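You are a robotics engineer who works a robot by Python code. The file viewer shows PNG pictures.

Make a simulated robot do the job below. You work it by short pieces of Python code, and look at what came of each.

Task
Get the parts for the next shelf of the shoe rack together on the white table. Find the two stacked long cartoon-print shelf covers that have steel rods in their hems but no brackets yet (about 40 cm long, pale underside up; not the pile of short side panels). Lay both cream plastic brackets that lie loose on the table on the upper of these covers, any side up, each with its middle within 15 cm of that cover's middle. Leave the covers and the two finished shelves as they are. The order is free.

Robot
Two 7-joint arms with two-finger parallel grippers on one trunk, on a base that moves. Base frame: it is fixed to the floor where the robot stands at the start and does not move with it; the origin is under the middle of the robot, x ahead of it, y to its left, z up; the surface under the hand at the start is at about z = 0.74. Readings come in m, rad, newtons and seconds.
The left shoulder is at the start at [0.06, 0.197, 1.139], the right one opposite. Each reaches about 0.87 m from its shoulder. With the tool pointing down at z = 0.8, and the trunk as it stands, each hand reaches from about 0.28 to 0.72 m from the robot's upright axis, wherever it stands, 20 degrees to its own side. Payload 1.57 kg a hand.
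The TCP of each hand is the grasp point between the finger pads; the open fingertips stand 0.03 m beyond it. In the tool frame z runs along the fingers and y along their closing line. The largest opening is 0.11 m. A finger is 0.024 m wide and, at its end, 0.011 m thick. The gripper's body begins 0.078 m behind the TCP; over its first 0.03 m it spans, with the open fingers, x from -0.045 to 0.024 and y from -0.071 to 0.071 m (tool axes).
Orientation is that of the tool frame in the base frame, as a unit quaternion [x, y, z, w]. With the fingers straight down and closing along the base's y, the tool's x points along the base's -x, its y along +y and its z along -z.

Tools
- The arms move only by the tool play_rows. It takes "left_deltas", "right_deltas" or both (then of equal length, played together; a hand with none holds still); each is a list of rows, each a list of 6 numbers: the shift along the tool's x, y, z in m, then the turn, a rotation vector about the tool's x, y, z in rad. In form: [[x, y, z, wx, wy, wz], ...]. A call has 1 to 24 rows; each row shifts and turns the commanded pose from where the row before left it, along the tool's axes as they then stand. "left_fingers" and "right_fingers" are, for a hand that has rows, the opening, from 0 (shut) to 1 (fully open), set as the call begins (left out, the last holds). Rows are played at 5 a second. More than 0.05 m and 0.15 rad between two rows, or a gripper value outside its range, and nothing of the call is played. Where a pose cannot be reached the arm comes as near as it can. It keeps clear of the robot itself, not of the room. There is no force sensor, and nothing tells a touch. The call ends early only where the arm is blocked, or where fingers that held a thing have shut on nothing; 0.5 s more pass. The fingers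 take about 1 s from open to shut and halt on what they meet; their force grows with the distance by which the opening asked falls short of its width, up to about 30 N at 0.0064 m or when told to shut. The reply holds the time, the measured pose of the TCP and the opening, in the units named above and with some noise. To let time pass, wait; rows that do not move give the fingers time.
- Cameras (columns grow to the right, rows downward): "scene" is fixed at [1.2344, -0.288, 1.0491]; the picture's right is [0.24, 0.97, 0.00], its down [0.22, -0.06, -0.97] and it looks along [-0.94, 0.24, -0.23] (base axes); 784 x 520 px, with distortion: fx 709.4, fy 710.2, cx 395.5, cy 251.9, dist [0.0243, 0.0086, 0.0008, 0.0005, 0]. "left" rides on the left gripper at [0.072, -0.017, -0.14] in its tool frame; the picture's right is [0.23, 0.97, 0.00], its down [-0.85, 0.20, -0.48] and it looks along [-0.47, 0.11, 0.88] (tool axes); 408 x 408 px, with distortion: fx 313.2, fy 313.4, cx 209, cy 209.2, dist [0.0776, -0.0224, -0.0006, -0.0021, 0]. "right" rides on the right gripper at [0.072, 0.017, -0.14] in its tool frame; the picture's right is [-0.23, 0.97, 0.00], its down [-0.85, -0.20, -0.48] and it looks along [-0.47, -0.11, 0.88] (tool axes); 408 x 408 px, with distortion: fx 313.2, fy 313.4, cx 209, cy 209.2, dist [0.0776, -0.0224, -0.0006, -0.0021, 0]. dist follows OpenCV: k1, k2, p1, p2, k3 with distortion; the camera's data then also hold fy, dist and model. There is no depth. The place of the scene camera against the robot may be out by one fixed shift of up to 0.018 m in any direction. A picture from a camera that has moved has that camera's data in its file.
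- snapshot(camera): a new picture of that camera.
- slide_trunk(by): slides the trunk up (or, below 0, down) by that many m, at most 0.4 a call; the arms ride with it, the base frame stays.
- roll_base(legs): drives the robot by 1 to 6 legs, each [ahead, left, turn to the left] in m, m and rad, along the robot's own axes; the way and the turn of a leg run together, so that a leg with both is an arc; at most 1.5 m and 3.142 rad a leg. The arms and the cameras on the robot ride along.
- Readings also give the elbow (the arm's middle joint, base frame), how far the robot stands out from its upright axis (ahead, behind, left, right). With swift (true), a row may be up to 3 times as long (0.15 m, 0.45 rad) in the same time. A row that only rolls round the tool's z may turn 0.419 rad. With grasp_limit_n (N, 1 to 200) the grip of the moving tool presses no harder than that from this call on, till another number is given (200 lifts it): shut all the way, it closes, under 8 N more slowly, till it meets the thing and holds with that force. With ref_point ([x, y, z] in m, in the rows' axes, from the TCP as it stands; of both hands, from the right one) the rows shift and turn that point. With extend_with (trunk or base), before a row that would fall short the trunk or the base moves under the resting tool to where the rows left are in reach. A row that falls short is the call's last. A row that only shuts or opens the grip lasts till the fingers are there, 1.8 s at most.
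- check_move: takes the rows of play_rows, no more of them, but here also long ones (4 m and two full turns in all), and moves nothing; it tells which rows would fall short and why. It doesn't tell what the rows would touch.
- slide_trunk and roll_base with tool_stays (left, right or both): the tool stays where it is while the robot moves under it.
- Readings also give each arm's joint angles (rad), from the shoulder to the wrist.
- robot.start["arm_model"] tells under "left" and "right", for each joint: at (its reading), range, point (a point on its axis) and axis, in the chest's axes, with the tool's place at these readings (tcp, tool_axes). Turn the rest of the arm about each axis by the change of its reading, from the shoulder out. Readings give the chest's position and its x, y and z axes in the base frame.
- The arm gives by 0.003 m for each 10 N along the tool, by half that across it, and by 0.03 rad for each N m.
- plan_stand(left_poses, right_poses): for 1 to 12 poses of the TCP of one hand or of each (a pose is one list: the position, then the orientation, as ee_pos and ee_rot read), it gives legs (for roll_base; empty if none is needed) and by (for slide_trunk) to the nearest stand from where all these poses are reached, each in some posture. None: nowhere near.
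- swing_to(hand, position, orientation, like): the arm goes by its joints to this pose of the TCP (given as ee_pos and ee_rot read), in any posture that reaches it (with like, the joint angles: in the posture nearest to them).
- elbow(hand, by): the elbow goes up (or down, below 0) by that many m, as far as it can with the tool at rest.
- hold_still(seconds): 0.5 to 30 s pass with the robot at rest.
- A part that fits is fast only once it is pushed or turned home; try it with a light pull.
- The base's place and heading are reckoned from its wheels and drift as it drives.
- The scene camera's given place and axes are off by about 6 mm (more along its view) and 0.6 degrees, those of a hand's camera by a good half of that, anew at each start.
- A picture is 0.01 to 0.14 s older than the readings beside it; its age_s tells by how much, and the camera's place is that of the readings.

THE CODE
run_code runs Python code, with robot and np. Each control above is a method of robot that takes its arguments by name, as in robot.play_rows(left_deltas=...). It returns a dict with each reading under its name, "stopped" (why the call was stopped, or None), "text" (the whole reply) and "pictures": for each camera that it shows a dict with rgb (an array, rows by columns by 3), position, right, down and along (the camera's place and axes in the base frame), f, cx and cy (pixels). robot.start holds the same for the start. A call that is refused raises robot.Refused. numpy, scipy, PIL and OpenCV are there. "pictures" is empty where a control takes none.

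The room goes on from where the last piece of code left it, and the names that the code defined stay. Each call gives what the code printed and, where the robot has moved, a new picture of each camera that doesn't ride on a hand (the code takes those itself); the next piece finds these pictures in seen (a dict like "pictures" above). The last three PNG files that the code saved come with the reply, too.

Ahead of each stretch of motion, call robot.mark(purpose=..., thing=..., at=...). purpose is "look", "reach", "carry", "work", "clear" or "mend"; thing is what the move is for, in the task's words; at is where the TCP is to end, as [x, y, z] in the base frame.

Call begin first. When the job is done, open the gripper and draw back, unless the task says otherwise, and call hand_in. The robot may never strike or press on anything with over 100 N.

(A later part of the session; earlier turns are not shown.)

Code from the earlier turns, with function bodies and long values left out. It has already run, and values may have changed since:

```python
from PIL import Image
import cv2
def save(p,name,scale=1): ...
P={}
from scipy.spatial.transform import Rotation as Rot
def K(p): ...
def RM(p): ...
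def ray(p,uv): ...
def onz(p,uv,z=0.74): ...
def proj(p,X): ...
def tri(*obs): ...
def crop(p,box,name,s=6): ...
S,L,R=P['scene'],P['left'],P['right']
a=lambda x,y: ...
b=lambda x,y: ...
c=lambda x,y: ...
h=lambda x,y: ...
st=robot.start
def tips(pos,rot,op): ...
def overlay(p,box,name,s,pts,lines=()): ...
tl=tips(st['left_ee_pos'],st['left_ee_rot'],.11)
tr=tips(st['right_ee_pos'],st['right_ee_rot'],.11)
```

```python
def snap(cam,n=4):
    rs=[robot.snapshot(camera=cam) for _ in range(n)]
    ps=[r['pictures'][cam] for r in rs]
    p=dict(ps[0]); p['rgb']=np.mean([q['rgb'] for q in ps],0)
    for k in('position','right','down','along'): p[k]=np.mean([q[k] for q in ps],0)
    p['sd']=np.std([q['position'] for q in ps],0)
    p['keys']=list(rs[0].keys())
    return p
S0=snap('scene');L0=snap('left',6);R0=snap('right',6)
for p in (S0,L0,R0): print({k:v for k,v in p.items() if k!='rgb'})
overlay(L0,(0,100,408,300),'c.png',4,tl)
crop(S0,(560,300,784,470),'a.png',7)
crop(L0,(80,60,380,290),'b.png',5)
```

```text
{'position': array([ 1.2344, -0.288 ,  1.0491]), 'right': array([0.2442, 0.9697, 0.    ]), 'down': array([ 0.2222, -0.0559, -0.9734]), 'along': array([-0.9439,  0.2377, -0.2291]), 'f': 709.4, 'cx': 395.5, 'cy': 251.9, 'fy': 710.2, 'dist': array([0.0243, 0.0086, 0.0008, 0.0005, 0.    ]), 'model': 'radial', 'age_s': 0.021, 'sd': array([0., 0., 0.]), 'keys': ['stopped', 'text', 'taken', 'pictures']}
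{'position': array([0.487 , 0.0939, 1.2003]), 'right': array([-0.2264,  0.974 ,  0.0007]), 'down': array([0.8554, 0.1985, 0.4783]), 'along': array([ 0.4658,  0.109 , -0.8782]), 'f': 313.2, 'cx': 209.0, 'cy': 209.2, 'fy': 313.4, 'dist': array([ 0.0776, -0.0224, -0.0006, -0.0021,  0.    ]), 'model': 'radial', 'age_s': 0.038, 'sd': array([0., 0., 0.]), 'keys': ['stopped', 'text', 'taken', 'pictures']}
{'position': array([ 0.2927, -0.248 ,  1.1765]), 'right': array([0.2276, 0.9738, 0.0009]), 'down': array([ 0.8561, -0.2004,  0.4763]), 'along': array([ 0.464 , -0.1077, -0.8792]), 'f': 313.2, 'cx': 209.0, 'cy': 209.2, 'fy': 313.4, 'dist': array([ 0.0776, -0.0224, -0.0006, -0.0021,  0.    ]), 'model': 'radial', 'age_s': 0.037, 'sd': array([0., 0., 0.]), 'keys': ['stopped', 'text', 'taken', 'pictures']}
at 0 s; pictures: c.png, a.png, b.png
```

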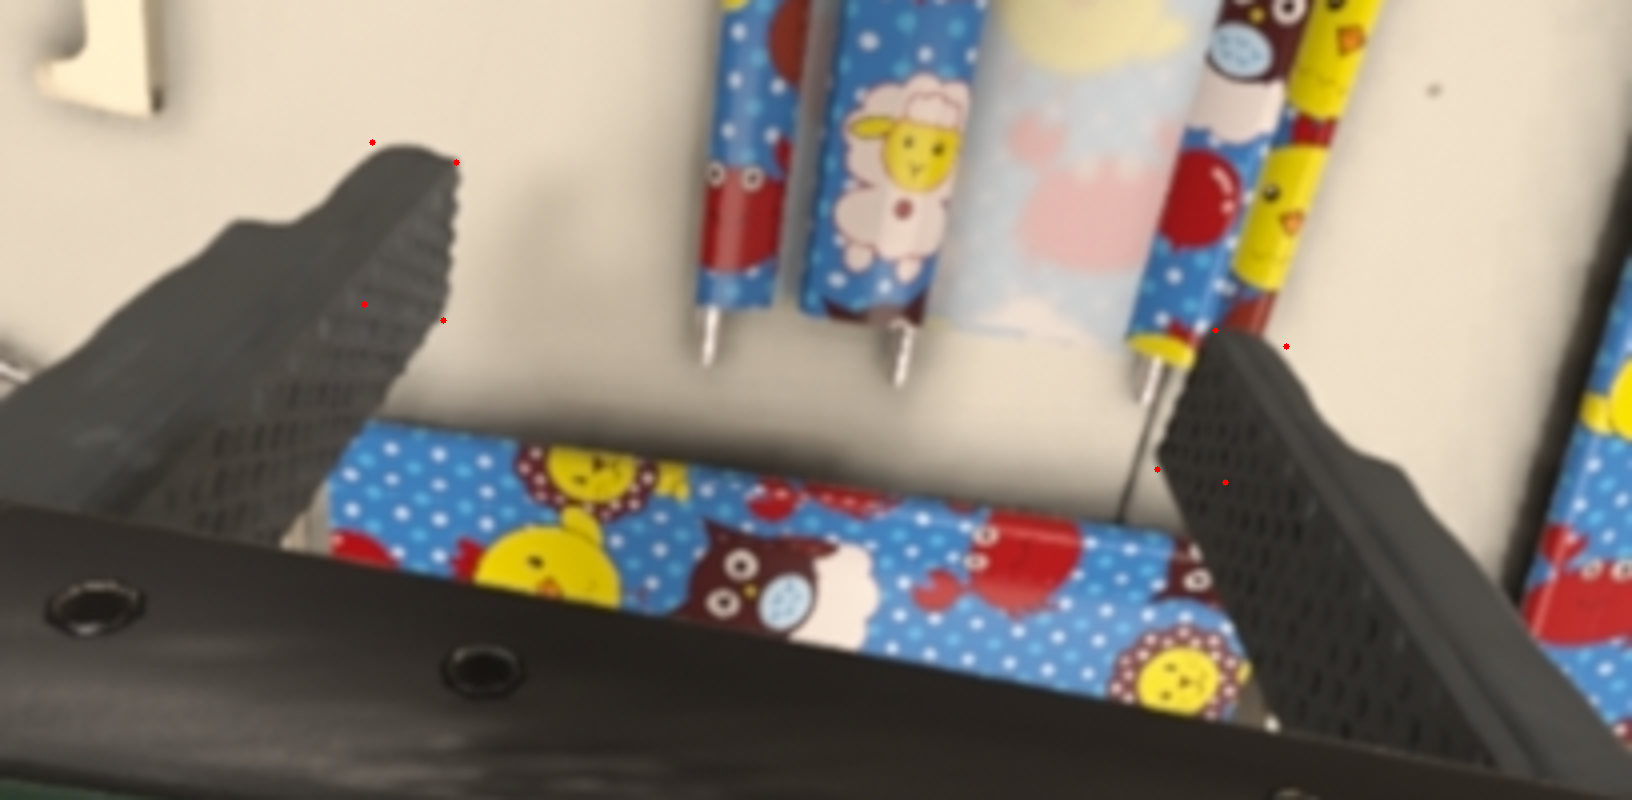

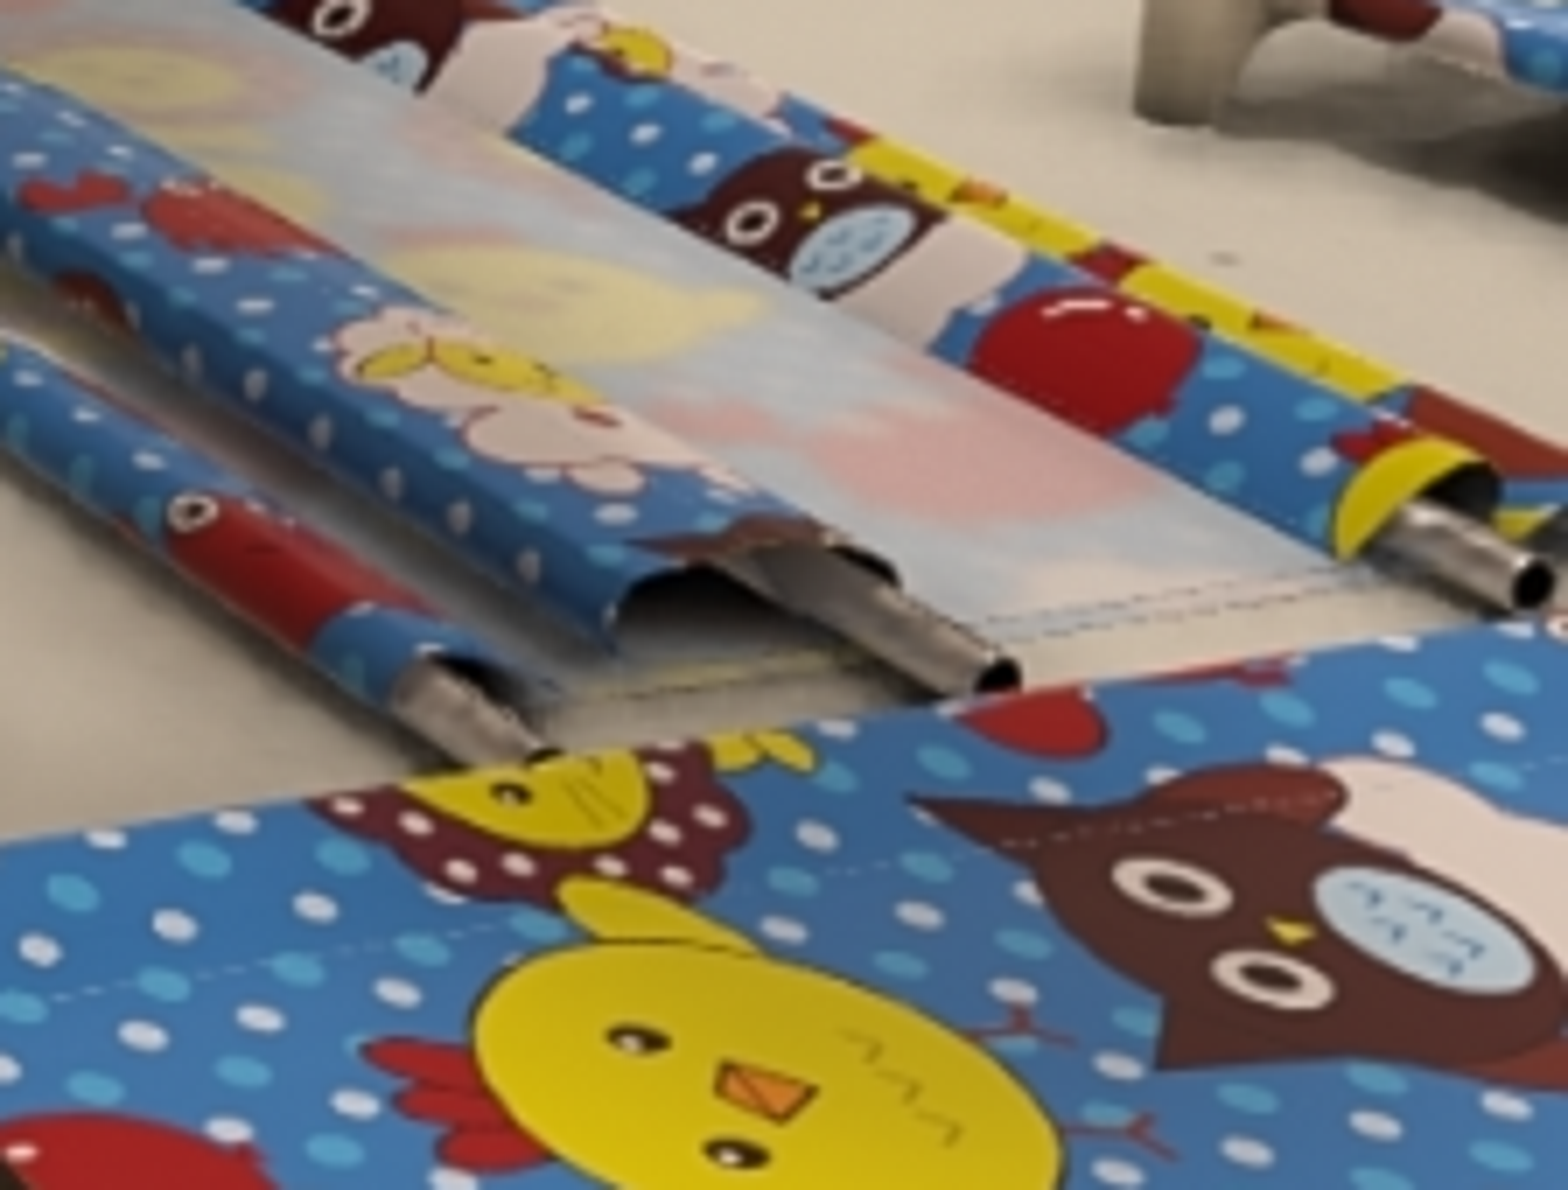

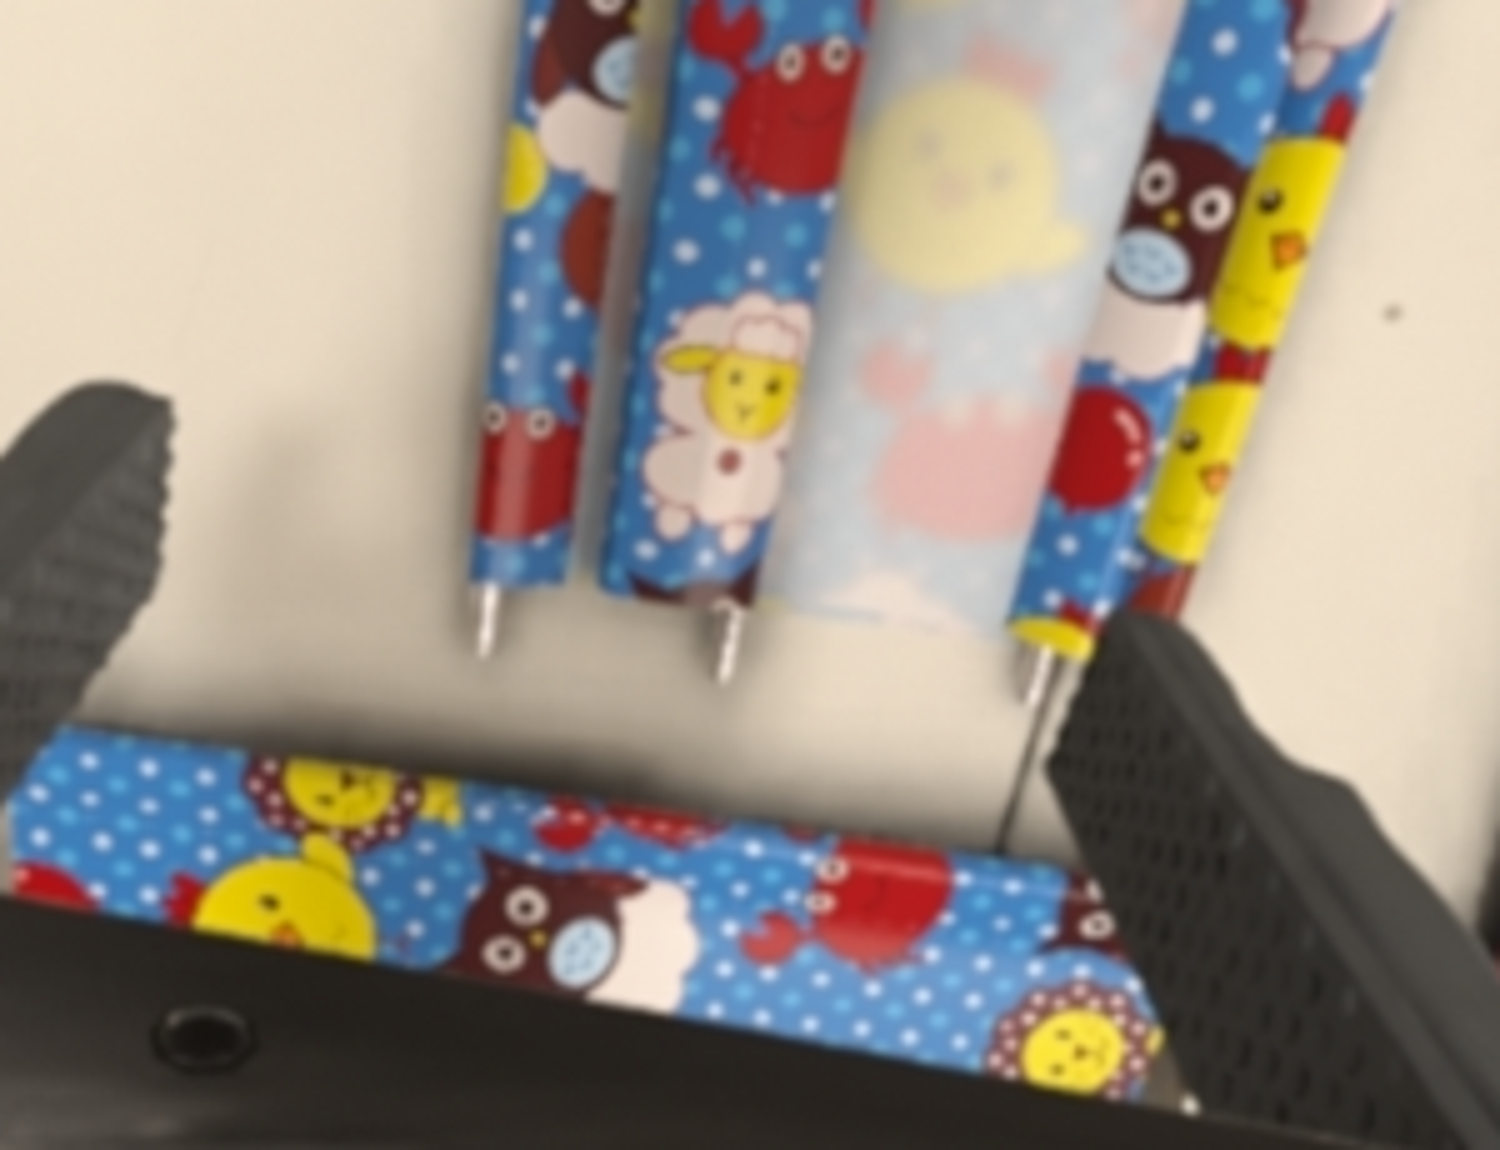

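```python
from scipy.optimize import least_squares
def cv_(x0,y0,s): return lambda x,y:(x0+(x+.5)/s-.5,y0+(y+.5)/s-.5)
s7=cv_(560,300,7); l5=cv_(80,60,5); h4=cv_(0,100,4); sa=cv_(520,50,8); sb=cv_(150,60,8); la=cv_(0,0,5)
views={'S':(S,'scene'),'L':(L,'left'),'R':(R,'right')}
feat={
'Apost':[('S',a(745,113)),('R',c(342,503))],
'Arib1':[('S',a(556,345)),('R',c(218,733))],
'Arib2':[('S',a(385,487)),('R',c(143,904))],
'Bhole':[('S',a(914,101)),('R',c(474,160))],
'stain':[('S',a(1374,105)),('R',h(781,183))],
'spot':[('S',s7(1224,258)),('L',l5(1393,313))],
'eye1':[('S',s7(1172,887)),('L',l5(525,906))],
'eye2':[('S',s7(1273,980)),('L',l5(503,952))],
'chick':[('S',s7(638,1039)),('L',l5(269,902))],
'e3':[('S',s7(750,222)),('L',l5(1156,183))],
'e4':[('S',s7(833,174)),('L',l5(1211,207))],
'e5':[('S',s7(192,511)),('L',l5(494,417))],
'sheep':[('S',s7(596,417)),('L',l5(729,461))],
'rod1':[('S',s7(1000,674)),('L',l5(722,683))],
'rod2':[('S',s7(1533,582)),('L',l5(1030,702))],
'Bfar':[('S',a(1326,530)),('L',la(196,643))],
}
# fingertips: index order s,x,t ; tool x -> -base x
known=[('S',tl[0],sa(272,397),1.2),('S',tl[3],sa(127,388),2),('S',tl[6],sa(951,389),1.2),('S',tl[4],sa(1056,394),1.5),
('S',(tr[0]+tr[2])/2,sb(266,440),1.5),('S',tr[6],sb(1018,432),1.5),
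('L',tl[2],h4(457,160),1),('L',tl[0],h4(440,316),1.5),('L',tl[6],h4(1212,327),1),('L',tl[4],h4(1157,461),1),
('R',tr[2],h4(427,357),1),('R',tr[0],h4(483,488),1),('R',tr[6],h4(1197,186),1),('R',tr[4],h4(1207,335),1.5)]
def corr(p,d):
    M=RM(p); U,_,Vt=np.linalg.svd(M); M=U@Vt
    q=dict(p); q['position']=np.array(p['position'])+M@d[:3]
    M2=M@Rot.from_rotvec(d[3:]).as_matrix()
    q['right'],q['down'],q['along']=M2.T; return q
ci={'scene':0,'left':1,'right':2}
ontable=['stain','spot']
def bundle():
    names=list(feat)
    X0=[tri(*[(views[v][0],uv) for v,uv in feat[n]])[0] for n in names]
    def res(x):
        D=x[:18].reshape(3,6); zt=x[18]; X=x[19:].reshape(-1,3)
        V={k:corr(p,D[ci[cam]]) for k,(p,cam) in views.items()}
        r=[D[0,:3]/.011,D[0,3:]/.008,D[1:,:3].ravel()/.003,D[1:,3:].ravel()/.005,[(zt-.74)/.01]]
        for n,Xi in zip(names,X):
            for v,uv in feat[n]: r.append((proj(V[v],Xi)[0]-uv)/.6)
            if n in ontable: r.append([(Xi[2]-zt)/.0005])
        for v,Xi,uv,sd in known: r.append((proj(V[v],Xi)[0]-uv)/sd)
        return np.concatenate(r)
    o=least_squares(res,np.r_[np.zeros(18),.74,np.ravel(X0)],x_scale=.01,loss='soft_l1')
    cov=np.linalg.inv(o.jac.T@o.jac); sd=np.sqrt(np.diag(cov))
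    D=o.x[:18].reshape(3,6); print(o.cost,D,'table',o.x[18],sd[18])
    F=dict(zip(names,o.x[19:].reshape(-1,3)))
    for n in names: print(n,F[n])
    return D,o.x[18],F
D,zt,F=bundle()
Sc,Lc,Rc=corr(S,D[0]),corr(L,D[1]),corr(R,D[2])
```

```text
14.46843994626787 [[ 0.0094  0.0064 -0.0164 -0.0052 -0.0014 -0.0101]
 [ 0.0001  0.0004 -0.0009 -0.0013  0.0002 -0.0007]
 [ 0.0005 -0.0042  0.0033  0.0001  0.0084  0.0074]] table 0.7421849579081671 0.0017170012688816037
Apost [ 0.4756 -0.2026  0.776 ]
Arib1 [ 0.5531 -0.2502  0.7554]
Arib2 [ 0.6131 -0.2858  0.7548]
Bhole [ 0.4003 -0.1525  0.7497]
stain [ 0.407  -0.0315  0.7421]
spot [0.5453 0.327  0.7422]
eye1 [0.7867 0.1226 0.766 ]
eye2 [0.8078 0.1193 0.7653]
chick [0.8045 0.0392 0.7653]
e3 [0.5261 0.2455 0.7485]
e4 [0.528  0.2596 0.757 ]
e5 [0.6288 0.0812 0.7518]
sheep [0.624  0.1509 0.7588]
rod1 [0.6983 0.1676 0.7488]
rod2 [0.6837 0.2676 0.7471]
Bfar [ 0.6559 -0.1131  0.7475]
at 0 s; pictures: none, as the robot has not moved
```

```python
def topdown(p,z,name,xr=(.25,.8),yr=(-.4,.4),res=.0006,extra=()):
    xs=np.arange(xr[0],xr[1],res);ys=np.arange(yr[0],yr[1],res)
    XX,YY=np.meshgrid(xs,ys,indexing='ij')
    cc=(np.c_[XX.ravel(),YY.ravel(),np.full(XX.size,z)]-p['position'])@RM(p)
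    x,y=cc[:,0]/cc[:,2],cc[:,1]/cc[:,2]; k1,k2,p1,p2,_=p['dist']; r2=x*x+y*y; g=1+k1*r2+k2*r2*r2
    u=(x*g+2*p1*x*y+p2*(r2+2*x*x))*p['f']+p['cx']; v=(y*g+p1*(r2+2*y*y)+2*p2*x*y)*p['fy']+p['cy']
    u[(r2>1.5)|(cc[:,2]<0)]=-9
    im=cv2.remap(np.asarray(p['rgb']).astype(np.uint8),u.reshape(XX.shape).astype('f'),v.reshape(XX.shape).astype('f'),cv2.INTER_CUBIC)
    for x in np.arange(np.ceil(xr[0]*20)/20,xr[1],.05):
        i=int((x-xr[0])/res); cv2.line(im,(0,i),(im.shape[1],i),(0,160,0),1); cv2.putText(im,'%.2f'%x,(2,i+14),0,.5,(255,0,0),1)
    for y in np.arange(np.ceil(yr[0]*20)/20,yr[1],.05):
        j=int((y-yr[0])/res); cv2.line(im,(j,0),(j,im.shape[0]),(0,160,0),1); cv2.putText(im,'%.2f'%y,(j+2,30),0,.5,(255,0,0),1)
    for l in extra:
        q=np.array([[(pt[1]-yr[0])/res,(pt[0]-xr[0])/res] for pt in l]).astype(np.int32); cv2.polylines(im,[q],True,(255,0,255),1)
    Image.fromarray(im).save(name)
topdown(Sc,.75,'a.png');topdown(Lc,.75,'b.png');topdown(Rc,.756,'c.png')
print('A far post',onz(Sc,a(110,605),.776))
print('pale',[onz(Sc,b(*q),.744) for q in [(1245,521),(462,124),(828,570),(995,540)]])
print('hem',[onz(Sc,b(*q),.757) for q in [(165,105),(255,103),(520,85),(1320,455),(845,530),(975,510)]])
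```

```text
A far post [ 0.6947 -0.3297  0.776 ]
pale [array([0.6658, 0.2499, 0.744 ]), array([0.272 , 0.2214, 0.744 ]), array([0.6699, 0.125 , 0.744 ]), array([0.6627, 0.1778, 0.744 ])]
hem [array([0.2659, 0.0996, 0.757 ]), array([0.2703, 0.1347, 0.757 ]), array([0.2668, 0.248 , 0.757 ]), array([0.6581, 0.2776, 0.757 ]), array([0.675 , 0.1251, 0.757 ]), array([0.671 , 0.1647, 0.757 ])]
at 0 s; pictures: a.png, b.png, c.png
```

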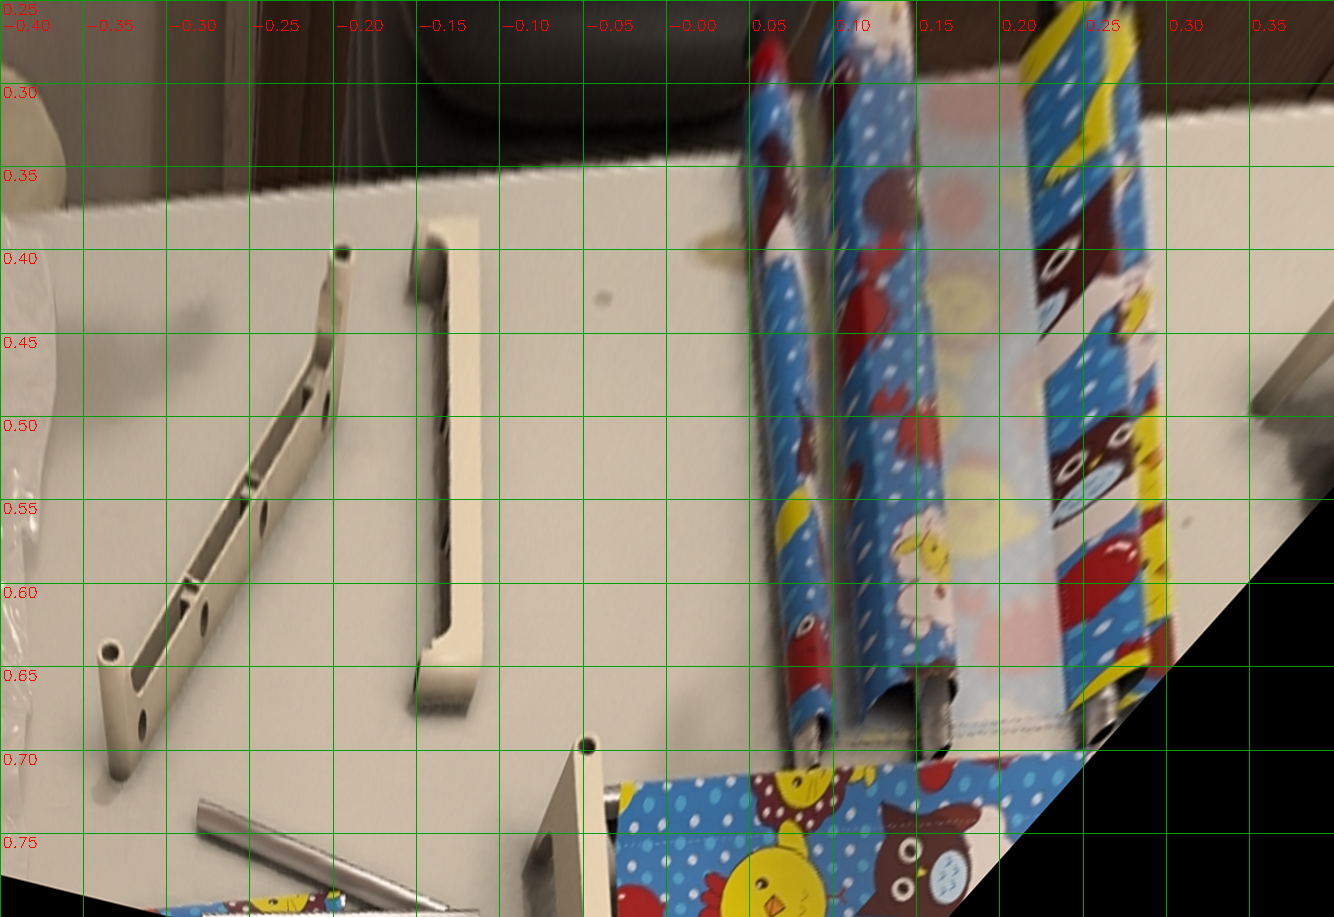

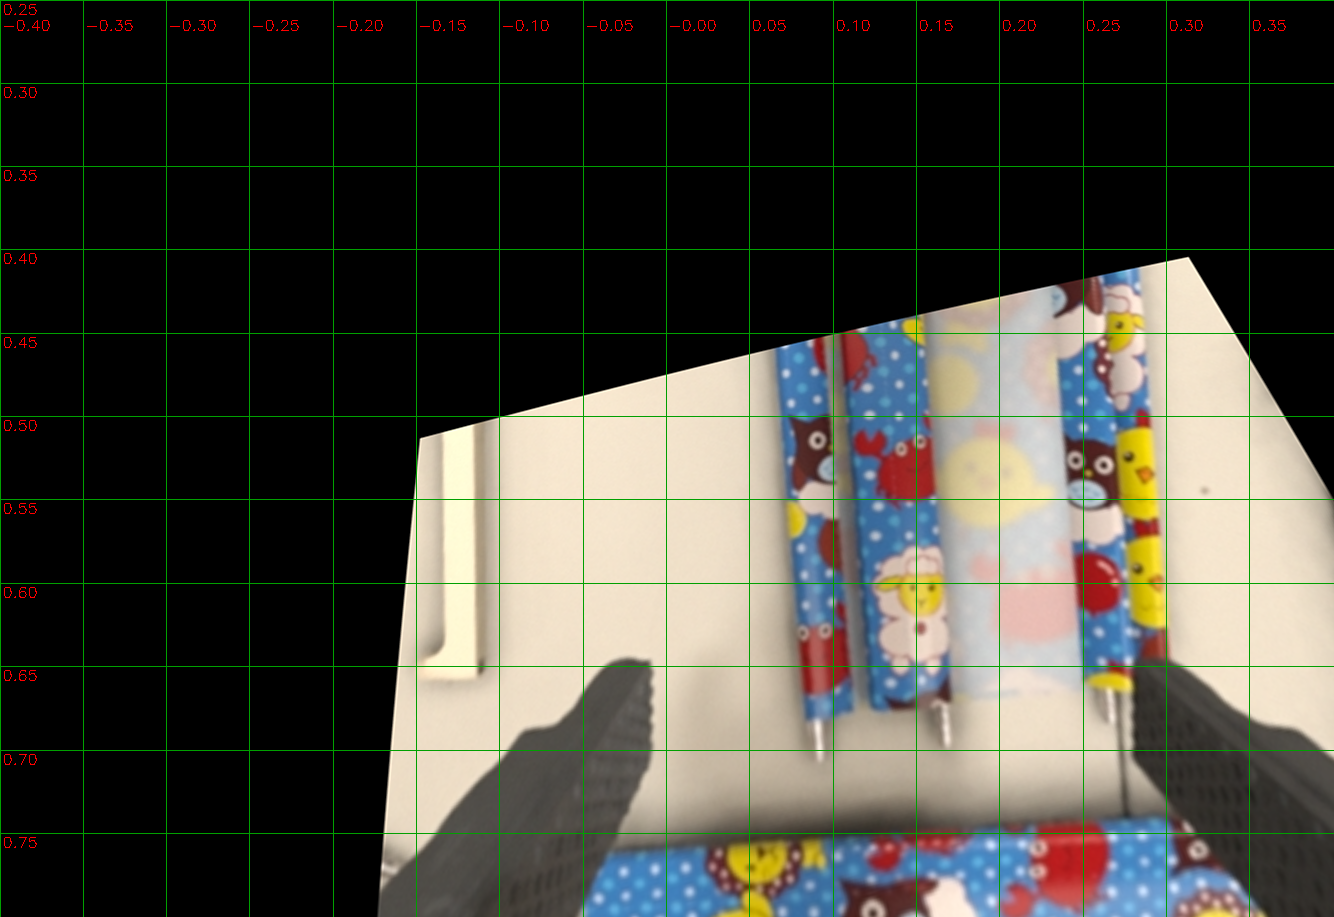

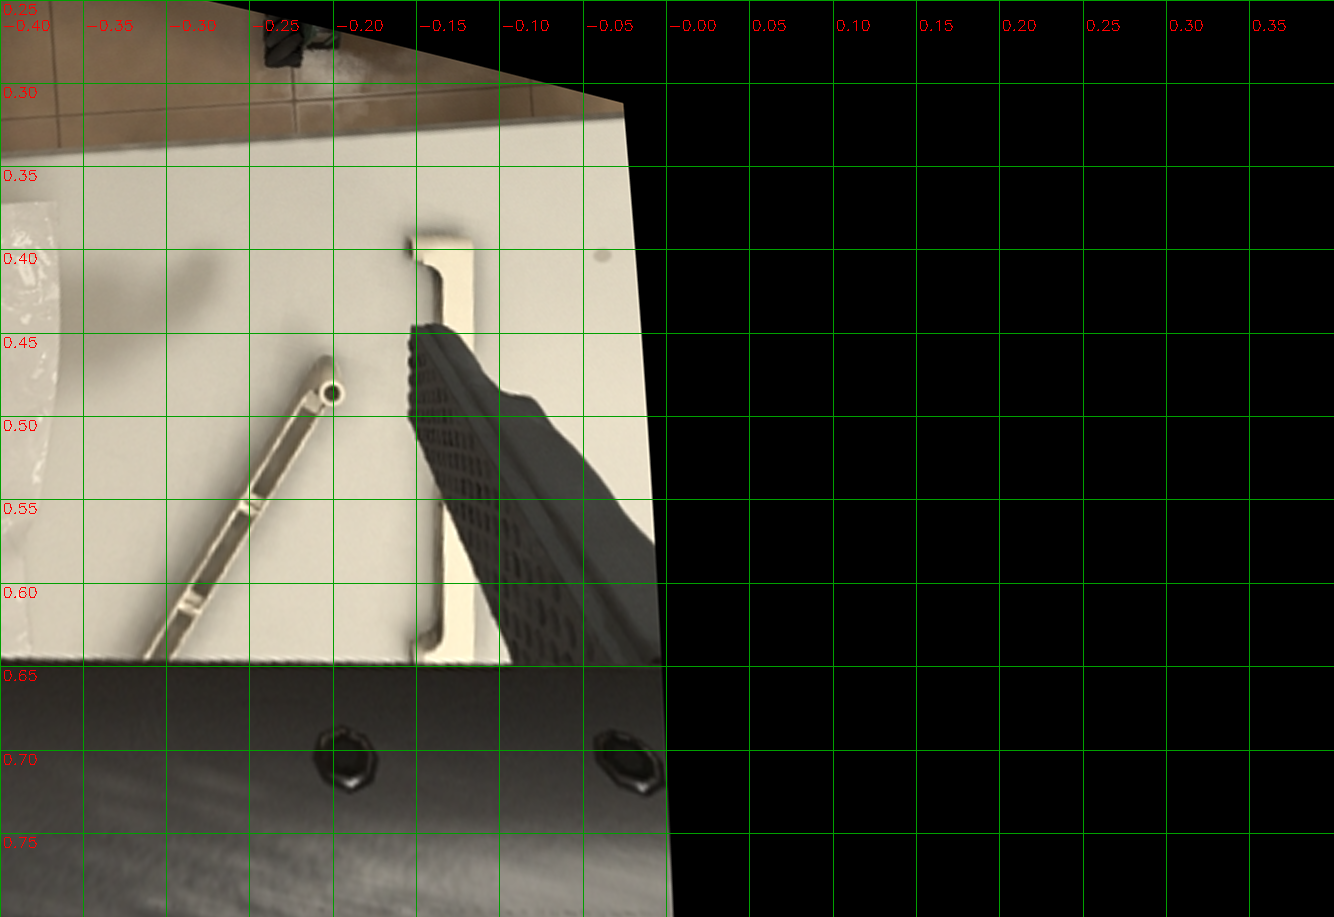

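```python
from scipy.spatial.transform import Slerp
from scipy.interpolate import BSpline
DOWN=Rot.from_quat([0,1,0,0])
def ori(yaw): return Rot.from_euler('z',yaw,degrees=True)*DOWN
cmd={k:(np.array(st[k+'_ee_pos']),Rot.from_quat(st[k+'_ee_rot'])) for k in('left','right')}
def plan(start,ctrl,R1,step=.04,n=None,turn=(0,1)):
    p0,R0=start; C=np.array([p0]+[np.array(x,float) for x in ctrl]); k=min(2,len(C)-1)
    t=np.r_[np.zeros(k),np.linspace(0,1,len(C)-k+1),np.ones(k)]
    dense=BSpline(t,C,k)(np.linspace(0,1,400)); s=np.r_[0,np.cumsum(np.linalg.norm(np.diff(dense,axis=0),axis=1))]
    ang=(R0.inv()*R1).magnitude()
    if n is None: n=max(3,int(np.ceil(max(s[-1]/step,ang/.1/(turn[1]-turn[0]))))+3)
    i=np.arange(n)+.5; w=np.minimum(1,np.minimum(i,n-i)/3); u=np.cumsum(w)/w.sum()
    sl=Slerp([0,1],Rot.concatenate([R0,R1])); rows=[];p,Rr=p0,R0
    for ui in u:
        q=np.array([np.interp(ui*s[-1],s,dense[:,j]) for j in range(3)])
        Rn=sl(float(np.clip((ui-turn[0])/(turn[1]-turn[0]),0,1)))
        rows.append([float(v) for v in np.r_[Rr.inv().apply(q-p),(Rr.inv()*Rn).as_rotvec()]]); p,Rr=q,Rn
    return rows,(p,Rr)
def rows_to(start,poses):
    p,Rr=start;rows=[]
    for q,Rn in poses:
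        q=np.array(q);rows.append([float(v) for v in np.r_[Rr.inv().apply(q-p),(Rr.inv()*Rn).as_rotvec()]]);p,Rr=q,Rn
    return rows
def go(hand,ctrl,R1,fingers=None,extra={},**kw):
    global last
    rows,end=plan(cmd[hand],ctrl,R1,**kw)
    args={hand+'_deltas':rows,**extra}
    if fingers is not None: args[hand+'_fingers']=fingers
    last=r=robot.play_rows(**args); cmd[hand]=end
    print('stopped',r['stopped'],'t',r['t'],'pos',r[hand+'_ee_pos'],'err',np.array(r[hand+'_ee_pos'])-end[0],'rot err',(Rot.from_quat(r[hand+'_ee_rot'])*end[1].inv()).as_rotvec(),'open',r[hand+'_opening'])
    if r['stopped']: print(r['text'])
    return r
print(robot.check_move(left_deltas=rows_to(cmd['left'],[((.524,-.125,.85),ori(0)),((.524,-.125,.776),ori(0)),((.524,-.125,.85),ori(0)),((.525,.197,.85),ori(4)),((.525,.197,.778),ori(4)),((.525,.197,.9),ori(4)),((.48,.45,1.0),ori(4))]))['text'])
print(robot.check_move(right_deltas=rows_to(cmd['right'],[((.537,-.239,.85),ori(-30)),((.537,-.239,.776),ori(-30)),((.537,-.239,.85),ori(-30)),((.38,.21,.85),ori(4)),((.38,.21,.778),ori(4))]))['text'])
```

```text
every row is in reach
every row is in reach
at 0 s; pictures: scene
```

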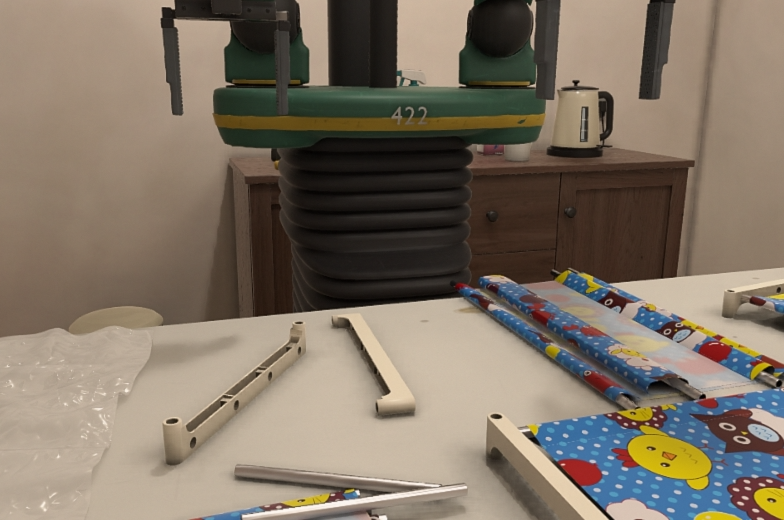

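```python
robot.mark(purpose='reach',thing='cream plastic bracket lying on its side',at=[.524,-.124,.776])
go('left',[(.535,-.124,.96),(.524,-.124,.825)],ori(0),fingers=.5)
L1=robot.snapshot(camera='left')['pictures']['left'];S1=robot.snapshot(camera='scene')['pictures']['scene'];r1=last
save(L1,'a.png',3)
t1=tips(last['left_ee_pos'],last['left_ee_rot'],last['left_opening'])
overlay(corr(S1,D[0]),(270,240,470,430),'b.png',5,t1)
topdown(corr(L1,D[1]),.756,'c.png',xr=(.4,.75),yr=(-.35,.1),res=.0004)
print(last['text'])
```

```text
stopped None t 3.6 pos [0.5237, -0.1236, 0.8239] err [-0.0003  0.0004 -0.0011] rot err [0.002 0.004 0.   ] open 0.0551
t: 3.6
left_ee_pos: [0.5237, -0.1236, 0.8239]
left_ee_rot: [0.0, 1.0, 0.001, -0.002]
left_opening: 0.0551
left_joint angles: [-0.469, 1.168, 0.264, 1.091, -0.305, 0.92, 0.764]
left_elbow: [0.3231, 0.0563, 1.228]
right_ee_pos: [0.3648, -0.2654, 1.0347]
right_ee_rot: [0.0, 1.0, 0.002, -0.001]
right_opening: 0.1101
right_joint angles: [0.208, 0.04, -0.01, 2.218, 0.002, 0.885, -0.218]
right_elbow: [0.1092, -0.2062, 1.4457]
left joints allow a turn about the tool's z of: [4.014, 0.0]
trunk travel left (down, up): [-0.634, 0.356]
robot x, y, heading: [-0.0005, 0.0022, 0.005]
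stands out: [0.579, 0.29, 0.286, 0.336]
chest position: [0.0027, -0.0016, 1.1384]
chest axes: [[1.0, 0.0, -0.0021], [0.0, 1.0, 0.0014], [0.0021, -0.0014, 1.0]]
at 4 s; pictures: scene, a.png, b.png, c.png
```

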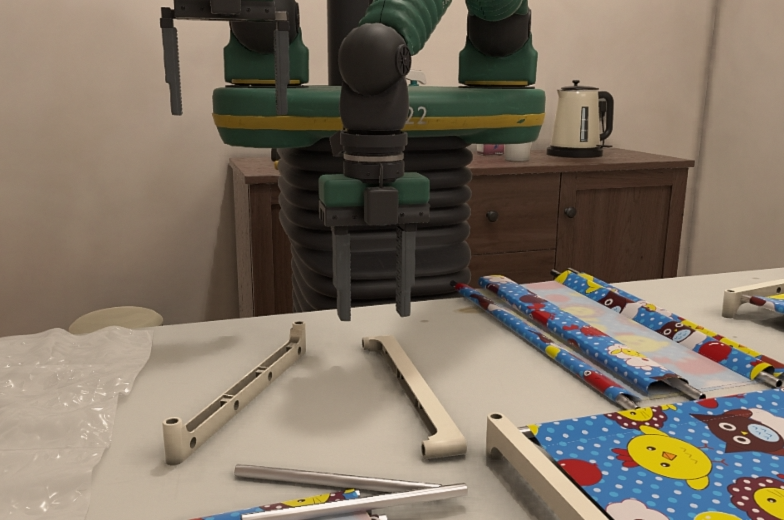

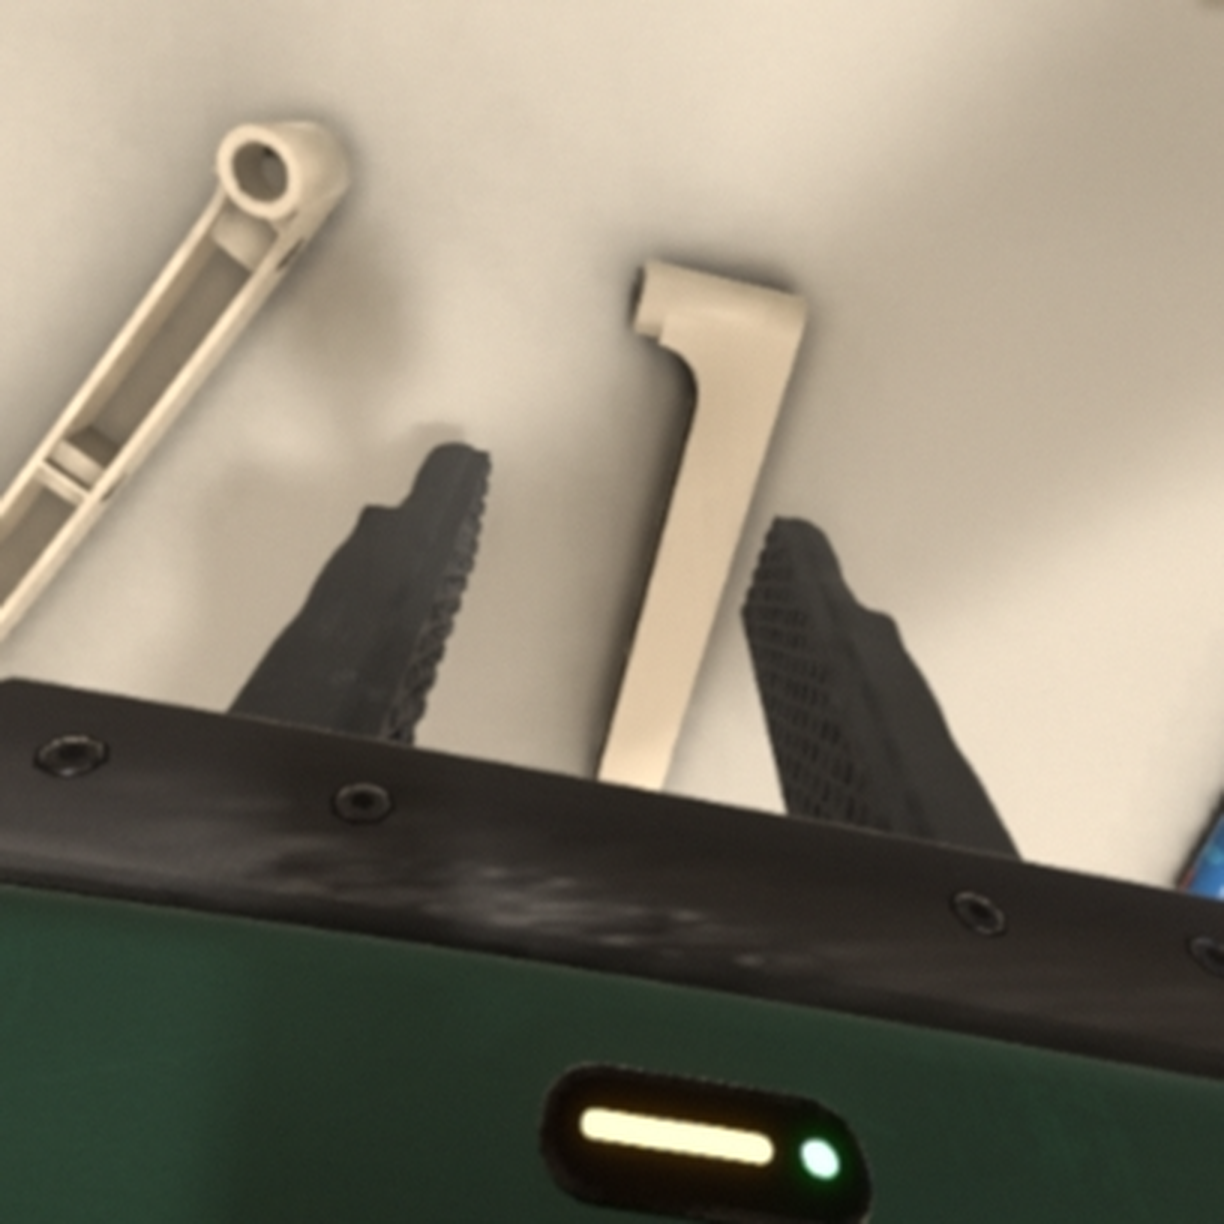

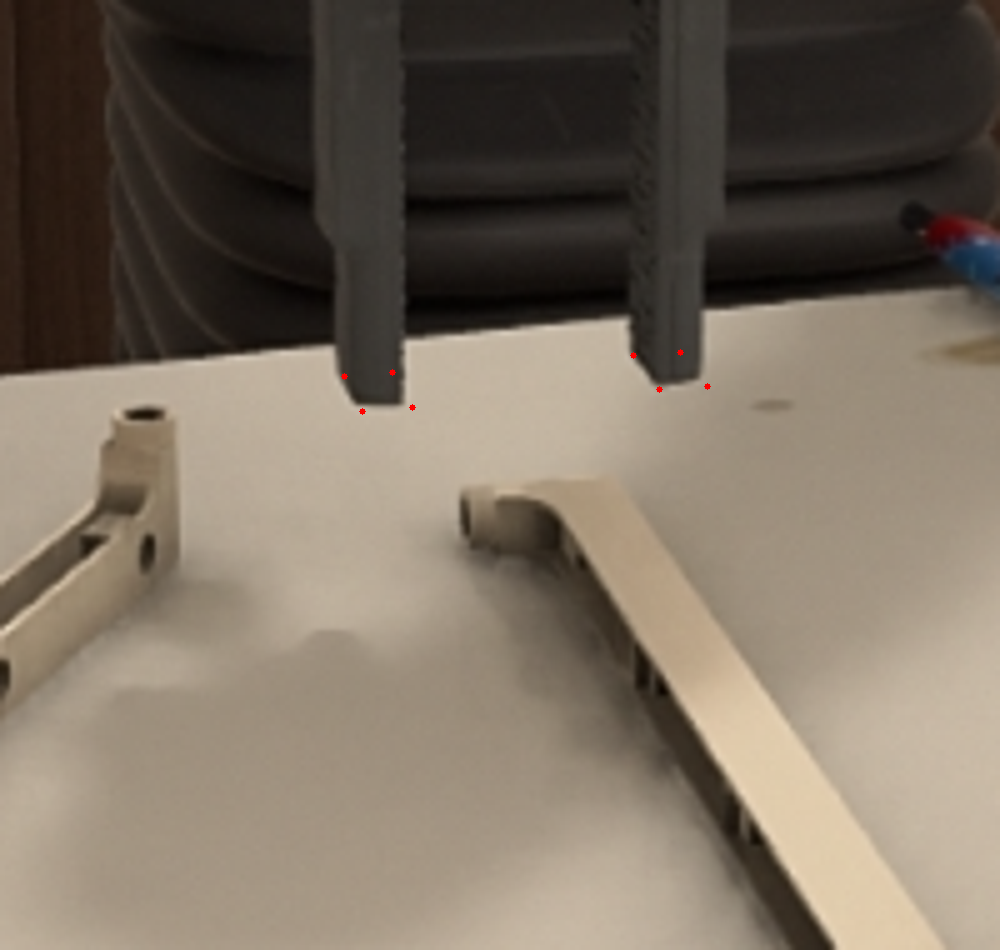

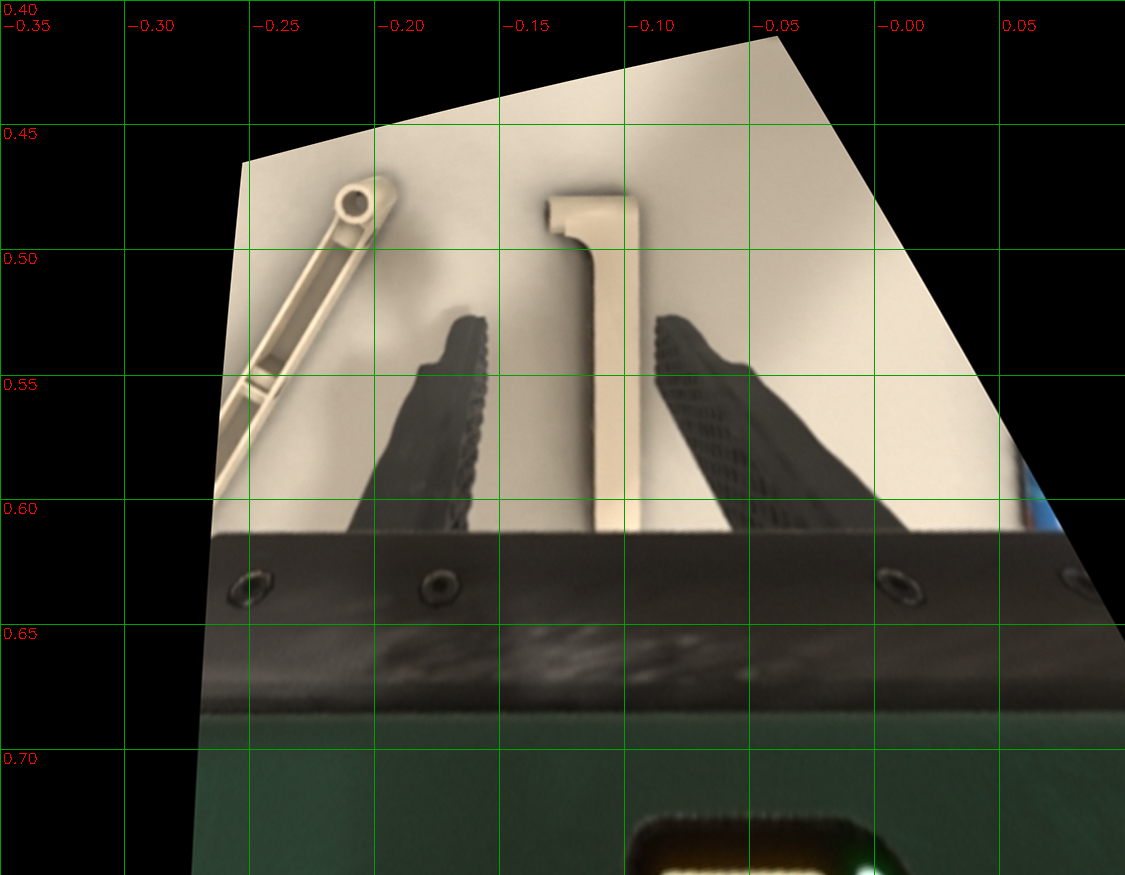

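```python
import time
time.sleep(1)
L2=robot.snapshot(camera='left')['pictures']['left'];S2=robot.snapshot(camera='scene')['pictures']['scene'];R2=robot.snapshot(camera='right')['pictures']['right']
df=lambda p,q:np.abs(cv2.GaussianBlur(p['rgb'].astype('f'),(5,5),0)-cv2.GaussianBlur(q['rgb'].astype('f'),(5,5),0)).max(2)
print('change since last pic',(df(S1,S2)>20).sum(),(df(L1,L2)>20).sum())
Image.fromarray(np.clip(df(S,S2)*4,0,255).astype(np.uint8)).save('a.png')
l3=cv_(0,0,3); s5=cv_(270,240,5)
views['L1']=(L1,'left')
feat['Apost'].append(('L1',l3(260,171))); feat['Arib1'].append(('L1',l3(68,470)))
feat['Bhole2']=[('S',s5(466,516)),('L1',l3(640,297))]
known+=[('S',t1[0],s5(404,403),1.2),('S',t1[4],s5(657,385),1.2),('L1',t1[2],l3(489,453),1),('L1',t1[6],l3(777,518),1)]
D,zt,F=bundle()
Sc=corr(S2,D[0]);L2c=corr(L2,D[1])
for q in [(806,300),(655,261),(697,400),(598,778),(662,788),(780,390)]: print(q,onz(L2c,l3(*q),zt+.014))
crop(S2,(340,320,540,490),'b.png',6)
save(R2,'c.png',2)
```

```text
change since last pic 0 91093
25.864055263084524 [[ 0.0096  0.0086 -0.0165 -0.0033 -0.001  -0.0128]
 [ 0.0003  0.0001 -0.0023 -0.0021  0.002  -0.0001]
 [-0.0002 -0.0043  0.0036 -0.0009  0.0119  0.0077]] table 0.7422003569327174 0.0014100810868061032
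Apost [ 0.4776 -0.2019  0.7754]
Arib1 [ 0.5538 -0.2485  0.7541]
Arib2 [ 0.6145 -0.285   0.7539]
Bhole [ 0.4009 -0.1517  0.7491]
stain [ 0.4074 -0.0306  0.7421]
spot [0.5444 0.3286 0.7423]
eye1 [0.7868 0.1235 0.7656]
eye2 [0.808  0.1202 0.7649]
chick [0.8048 0.04   0.7648]
e3 [0.5253 0.2469 0.7485]
e4 [0.5272 0.261  0.757 ]
e5 [0.6285 0.0822 0.7513]
sheep [0.6236 0.152  0.7585]
rod1 [0.6981 0.1687 0.7486]
rod2 [0.6833 0.2689 0.7471]
Bfar [ 0.6559 -0.1125  0.7466]
Bhole2 [ 0.4864 -0.1292  0.7481]
(806, 300) [ 0.4778 -0.0953  0.7562]
(655, 261) [ 0.4776 -0.1284  0.7562]
(697, 400) [ 0.5034 -0.1123  0.7562]
(598, 778) [ 0.6117 -0.1113  0.7562]
(662, 788) [ 0.611  -0.0931  0.7562]
(780, 390) [ 0.4971 -0.0949  0.7562]
at 4 s; pictures: a.png, b.png, c.png
```

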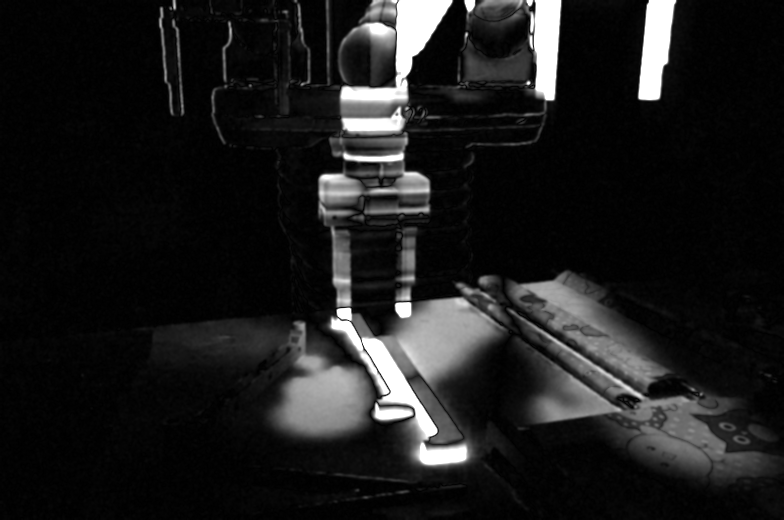

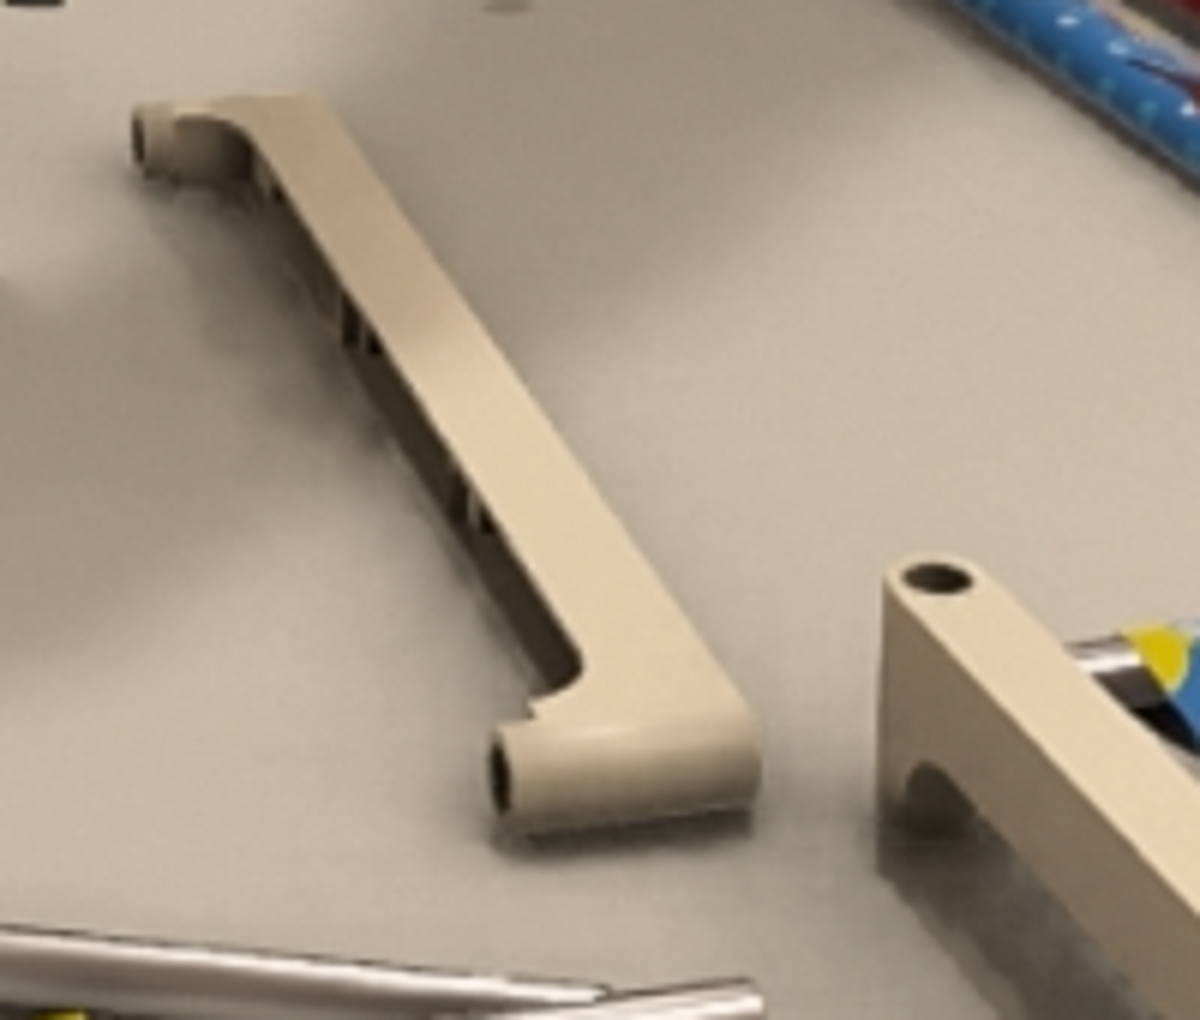

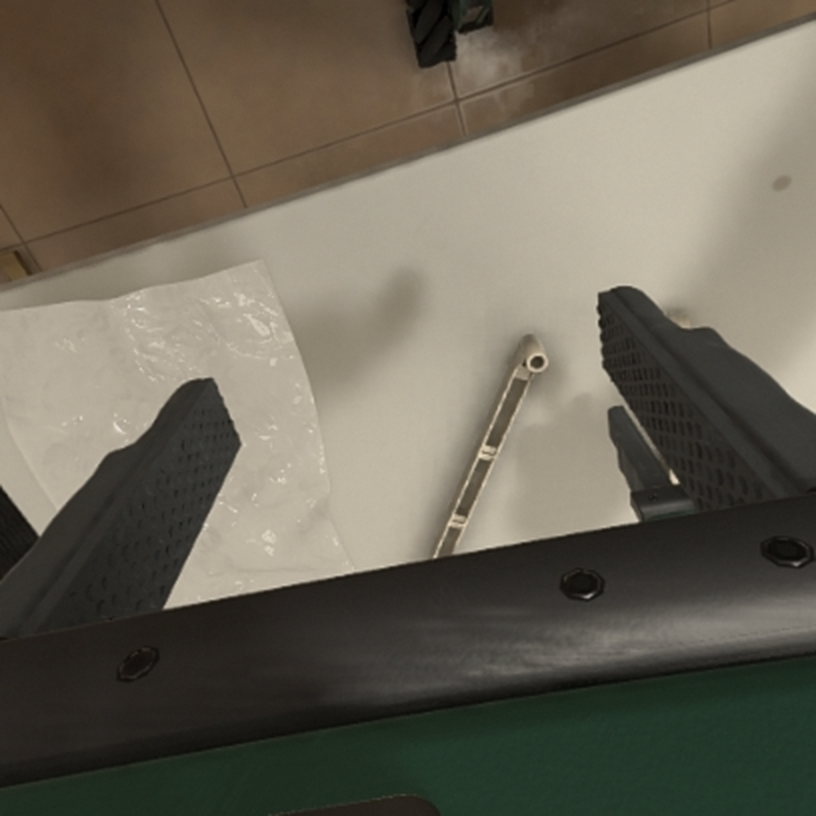

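```python
s6=cv_(340,320,6)
print('far hole',onz(Sc,s6(499,774),.7481), L1['rgb'].mean(),L2['rgb'].mean())
for x in (.609,.595,.58):
    print(x,robot.check_move(left_deltas=rows_to(cmd['left'],[((x,-.102,.815),ori(.6)),((x,-.102,.774),ori(.6)),((x,-.102,.84),ori(.6))]))['text'])
save(L2,'a.png',2)
```

```text
far hole [ 0.7382 -0.1282  0.7481] 125.60157151095733 108.74093697936691
0.609 left hand would fall short: row 1, 2, 3 (row 1: the arm is stretched; short by 0.009 m and 0.0 rad; another posture of the arm reaches the last pose; with extend_with the robot looks for a place from which the rows are in reach)
0.595 every row is in reach
0.58 every row is in reach
at 4 s; pictures: scene, a.png
```

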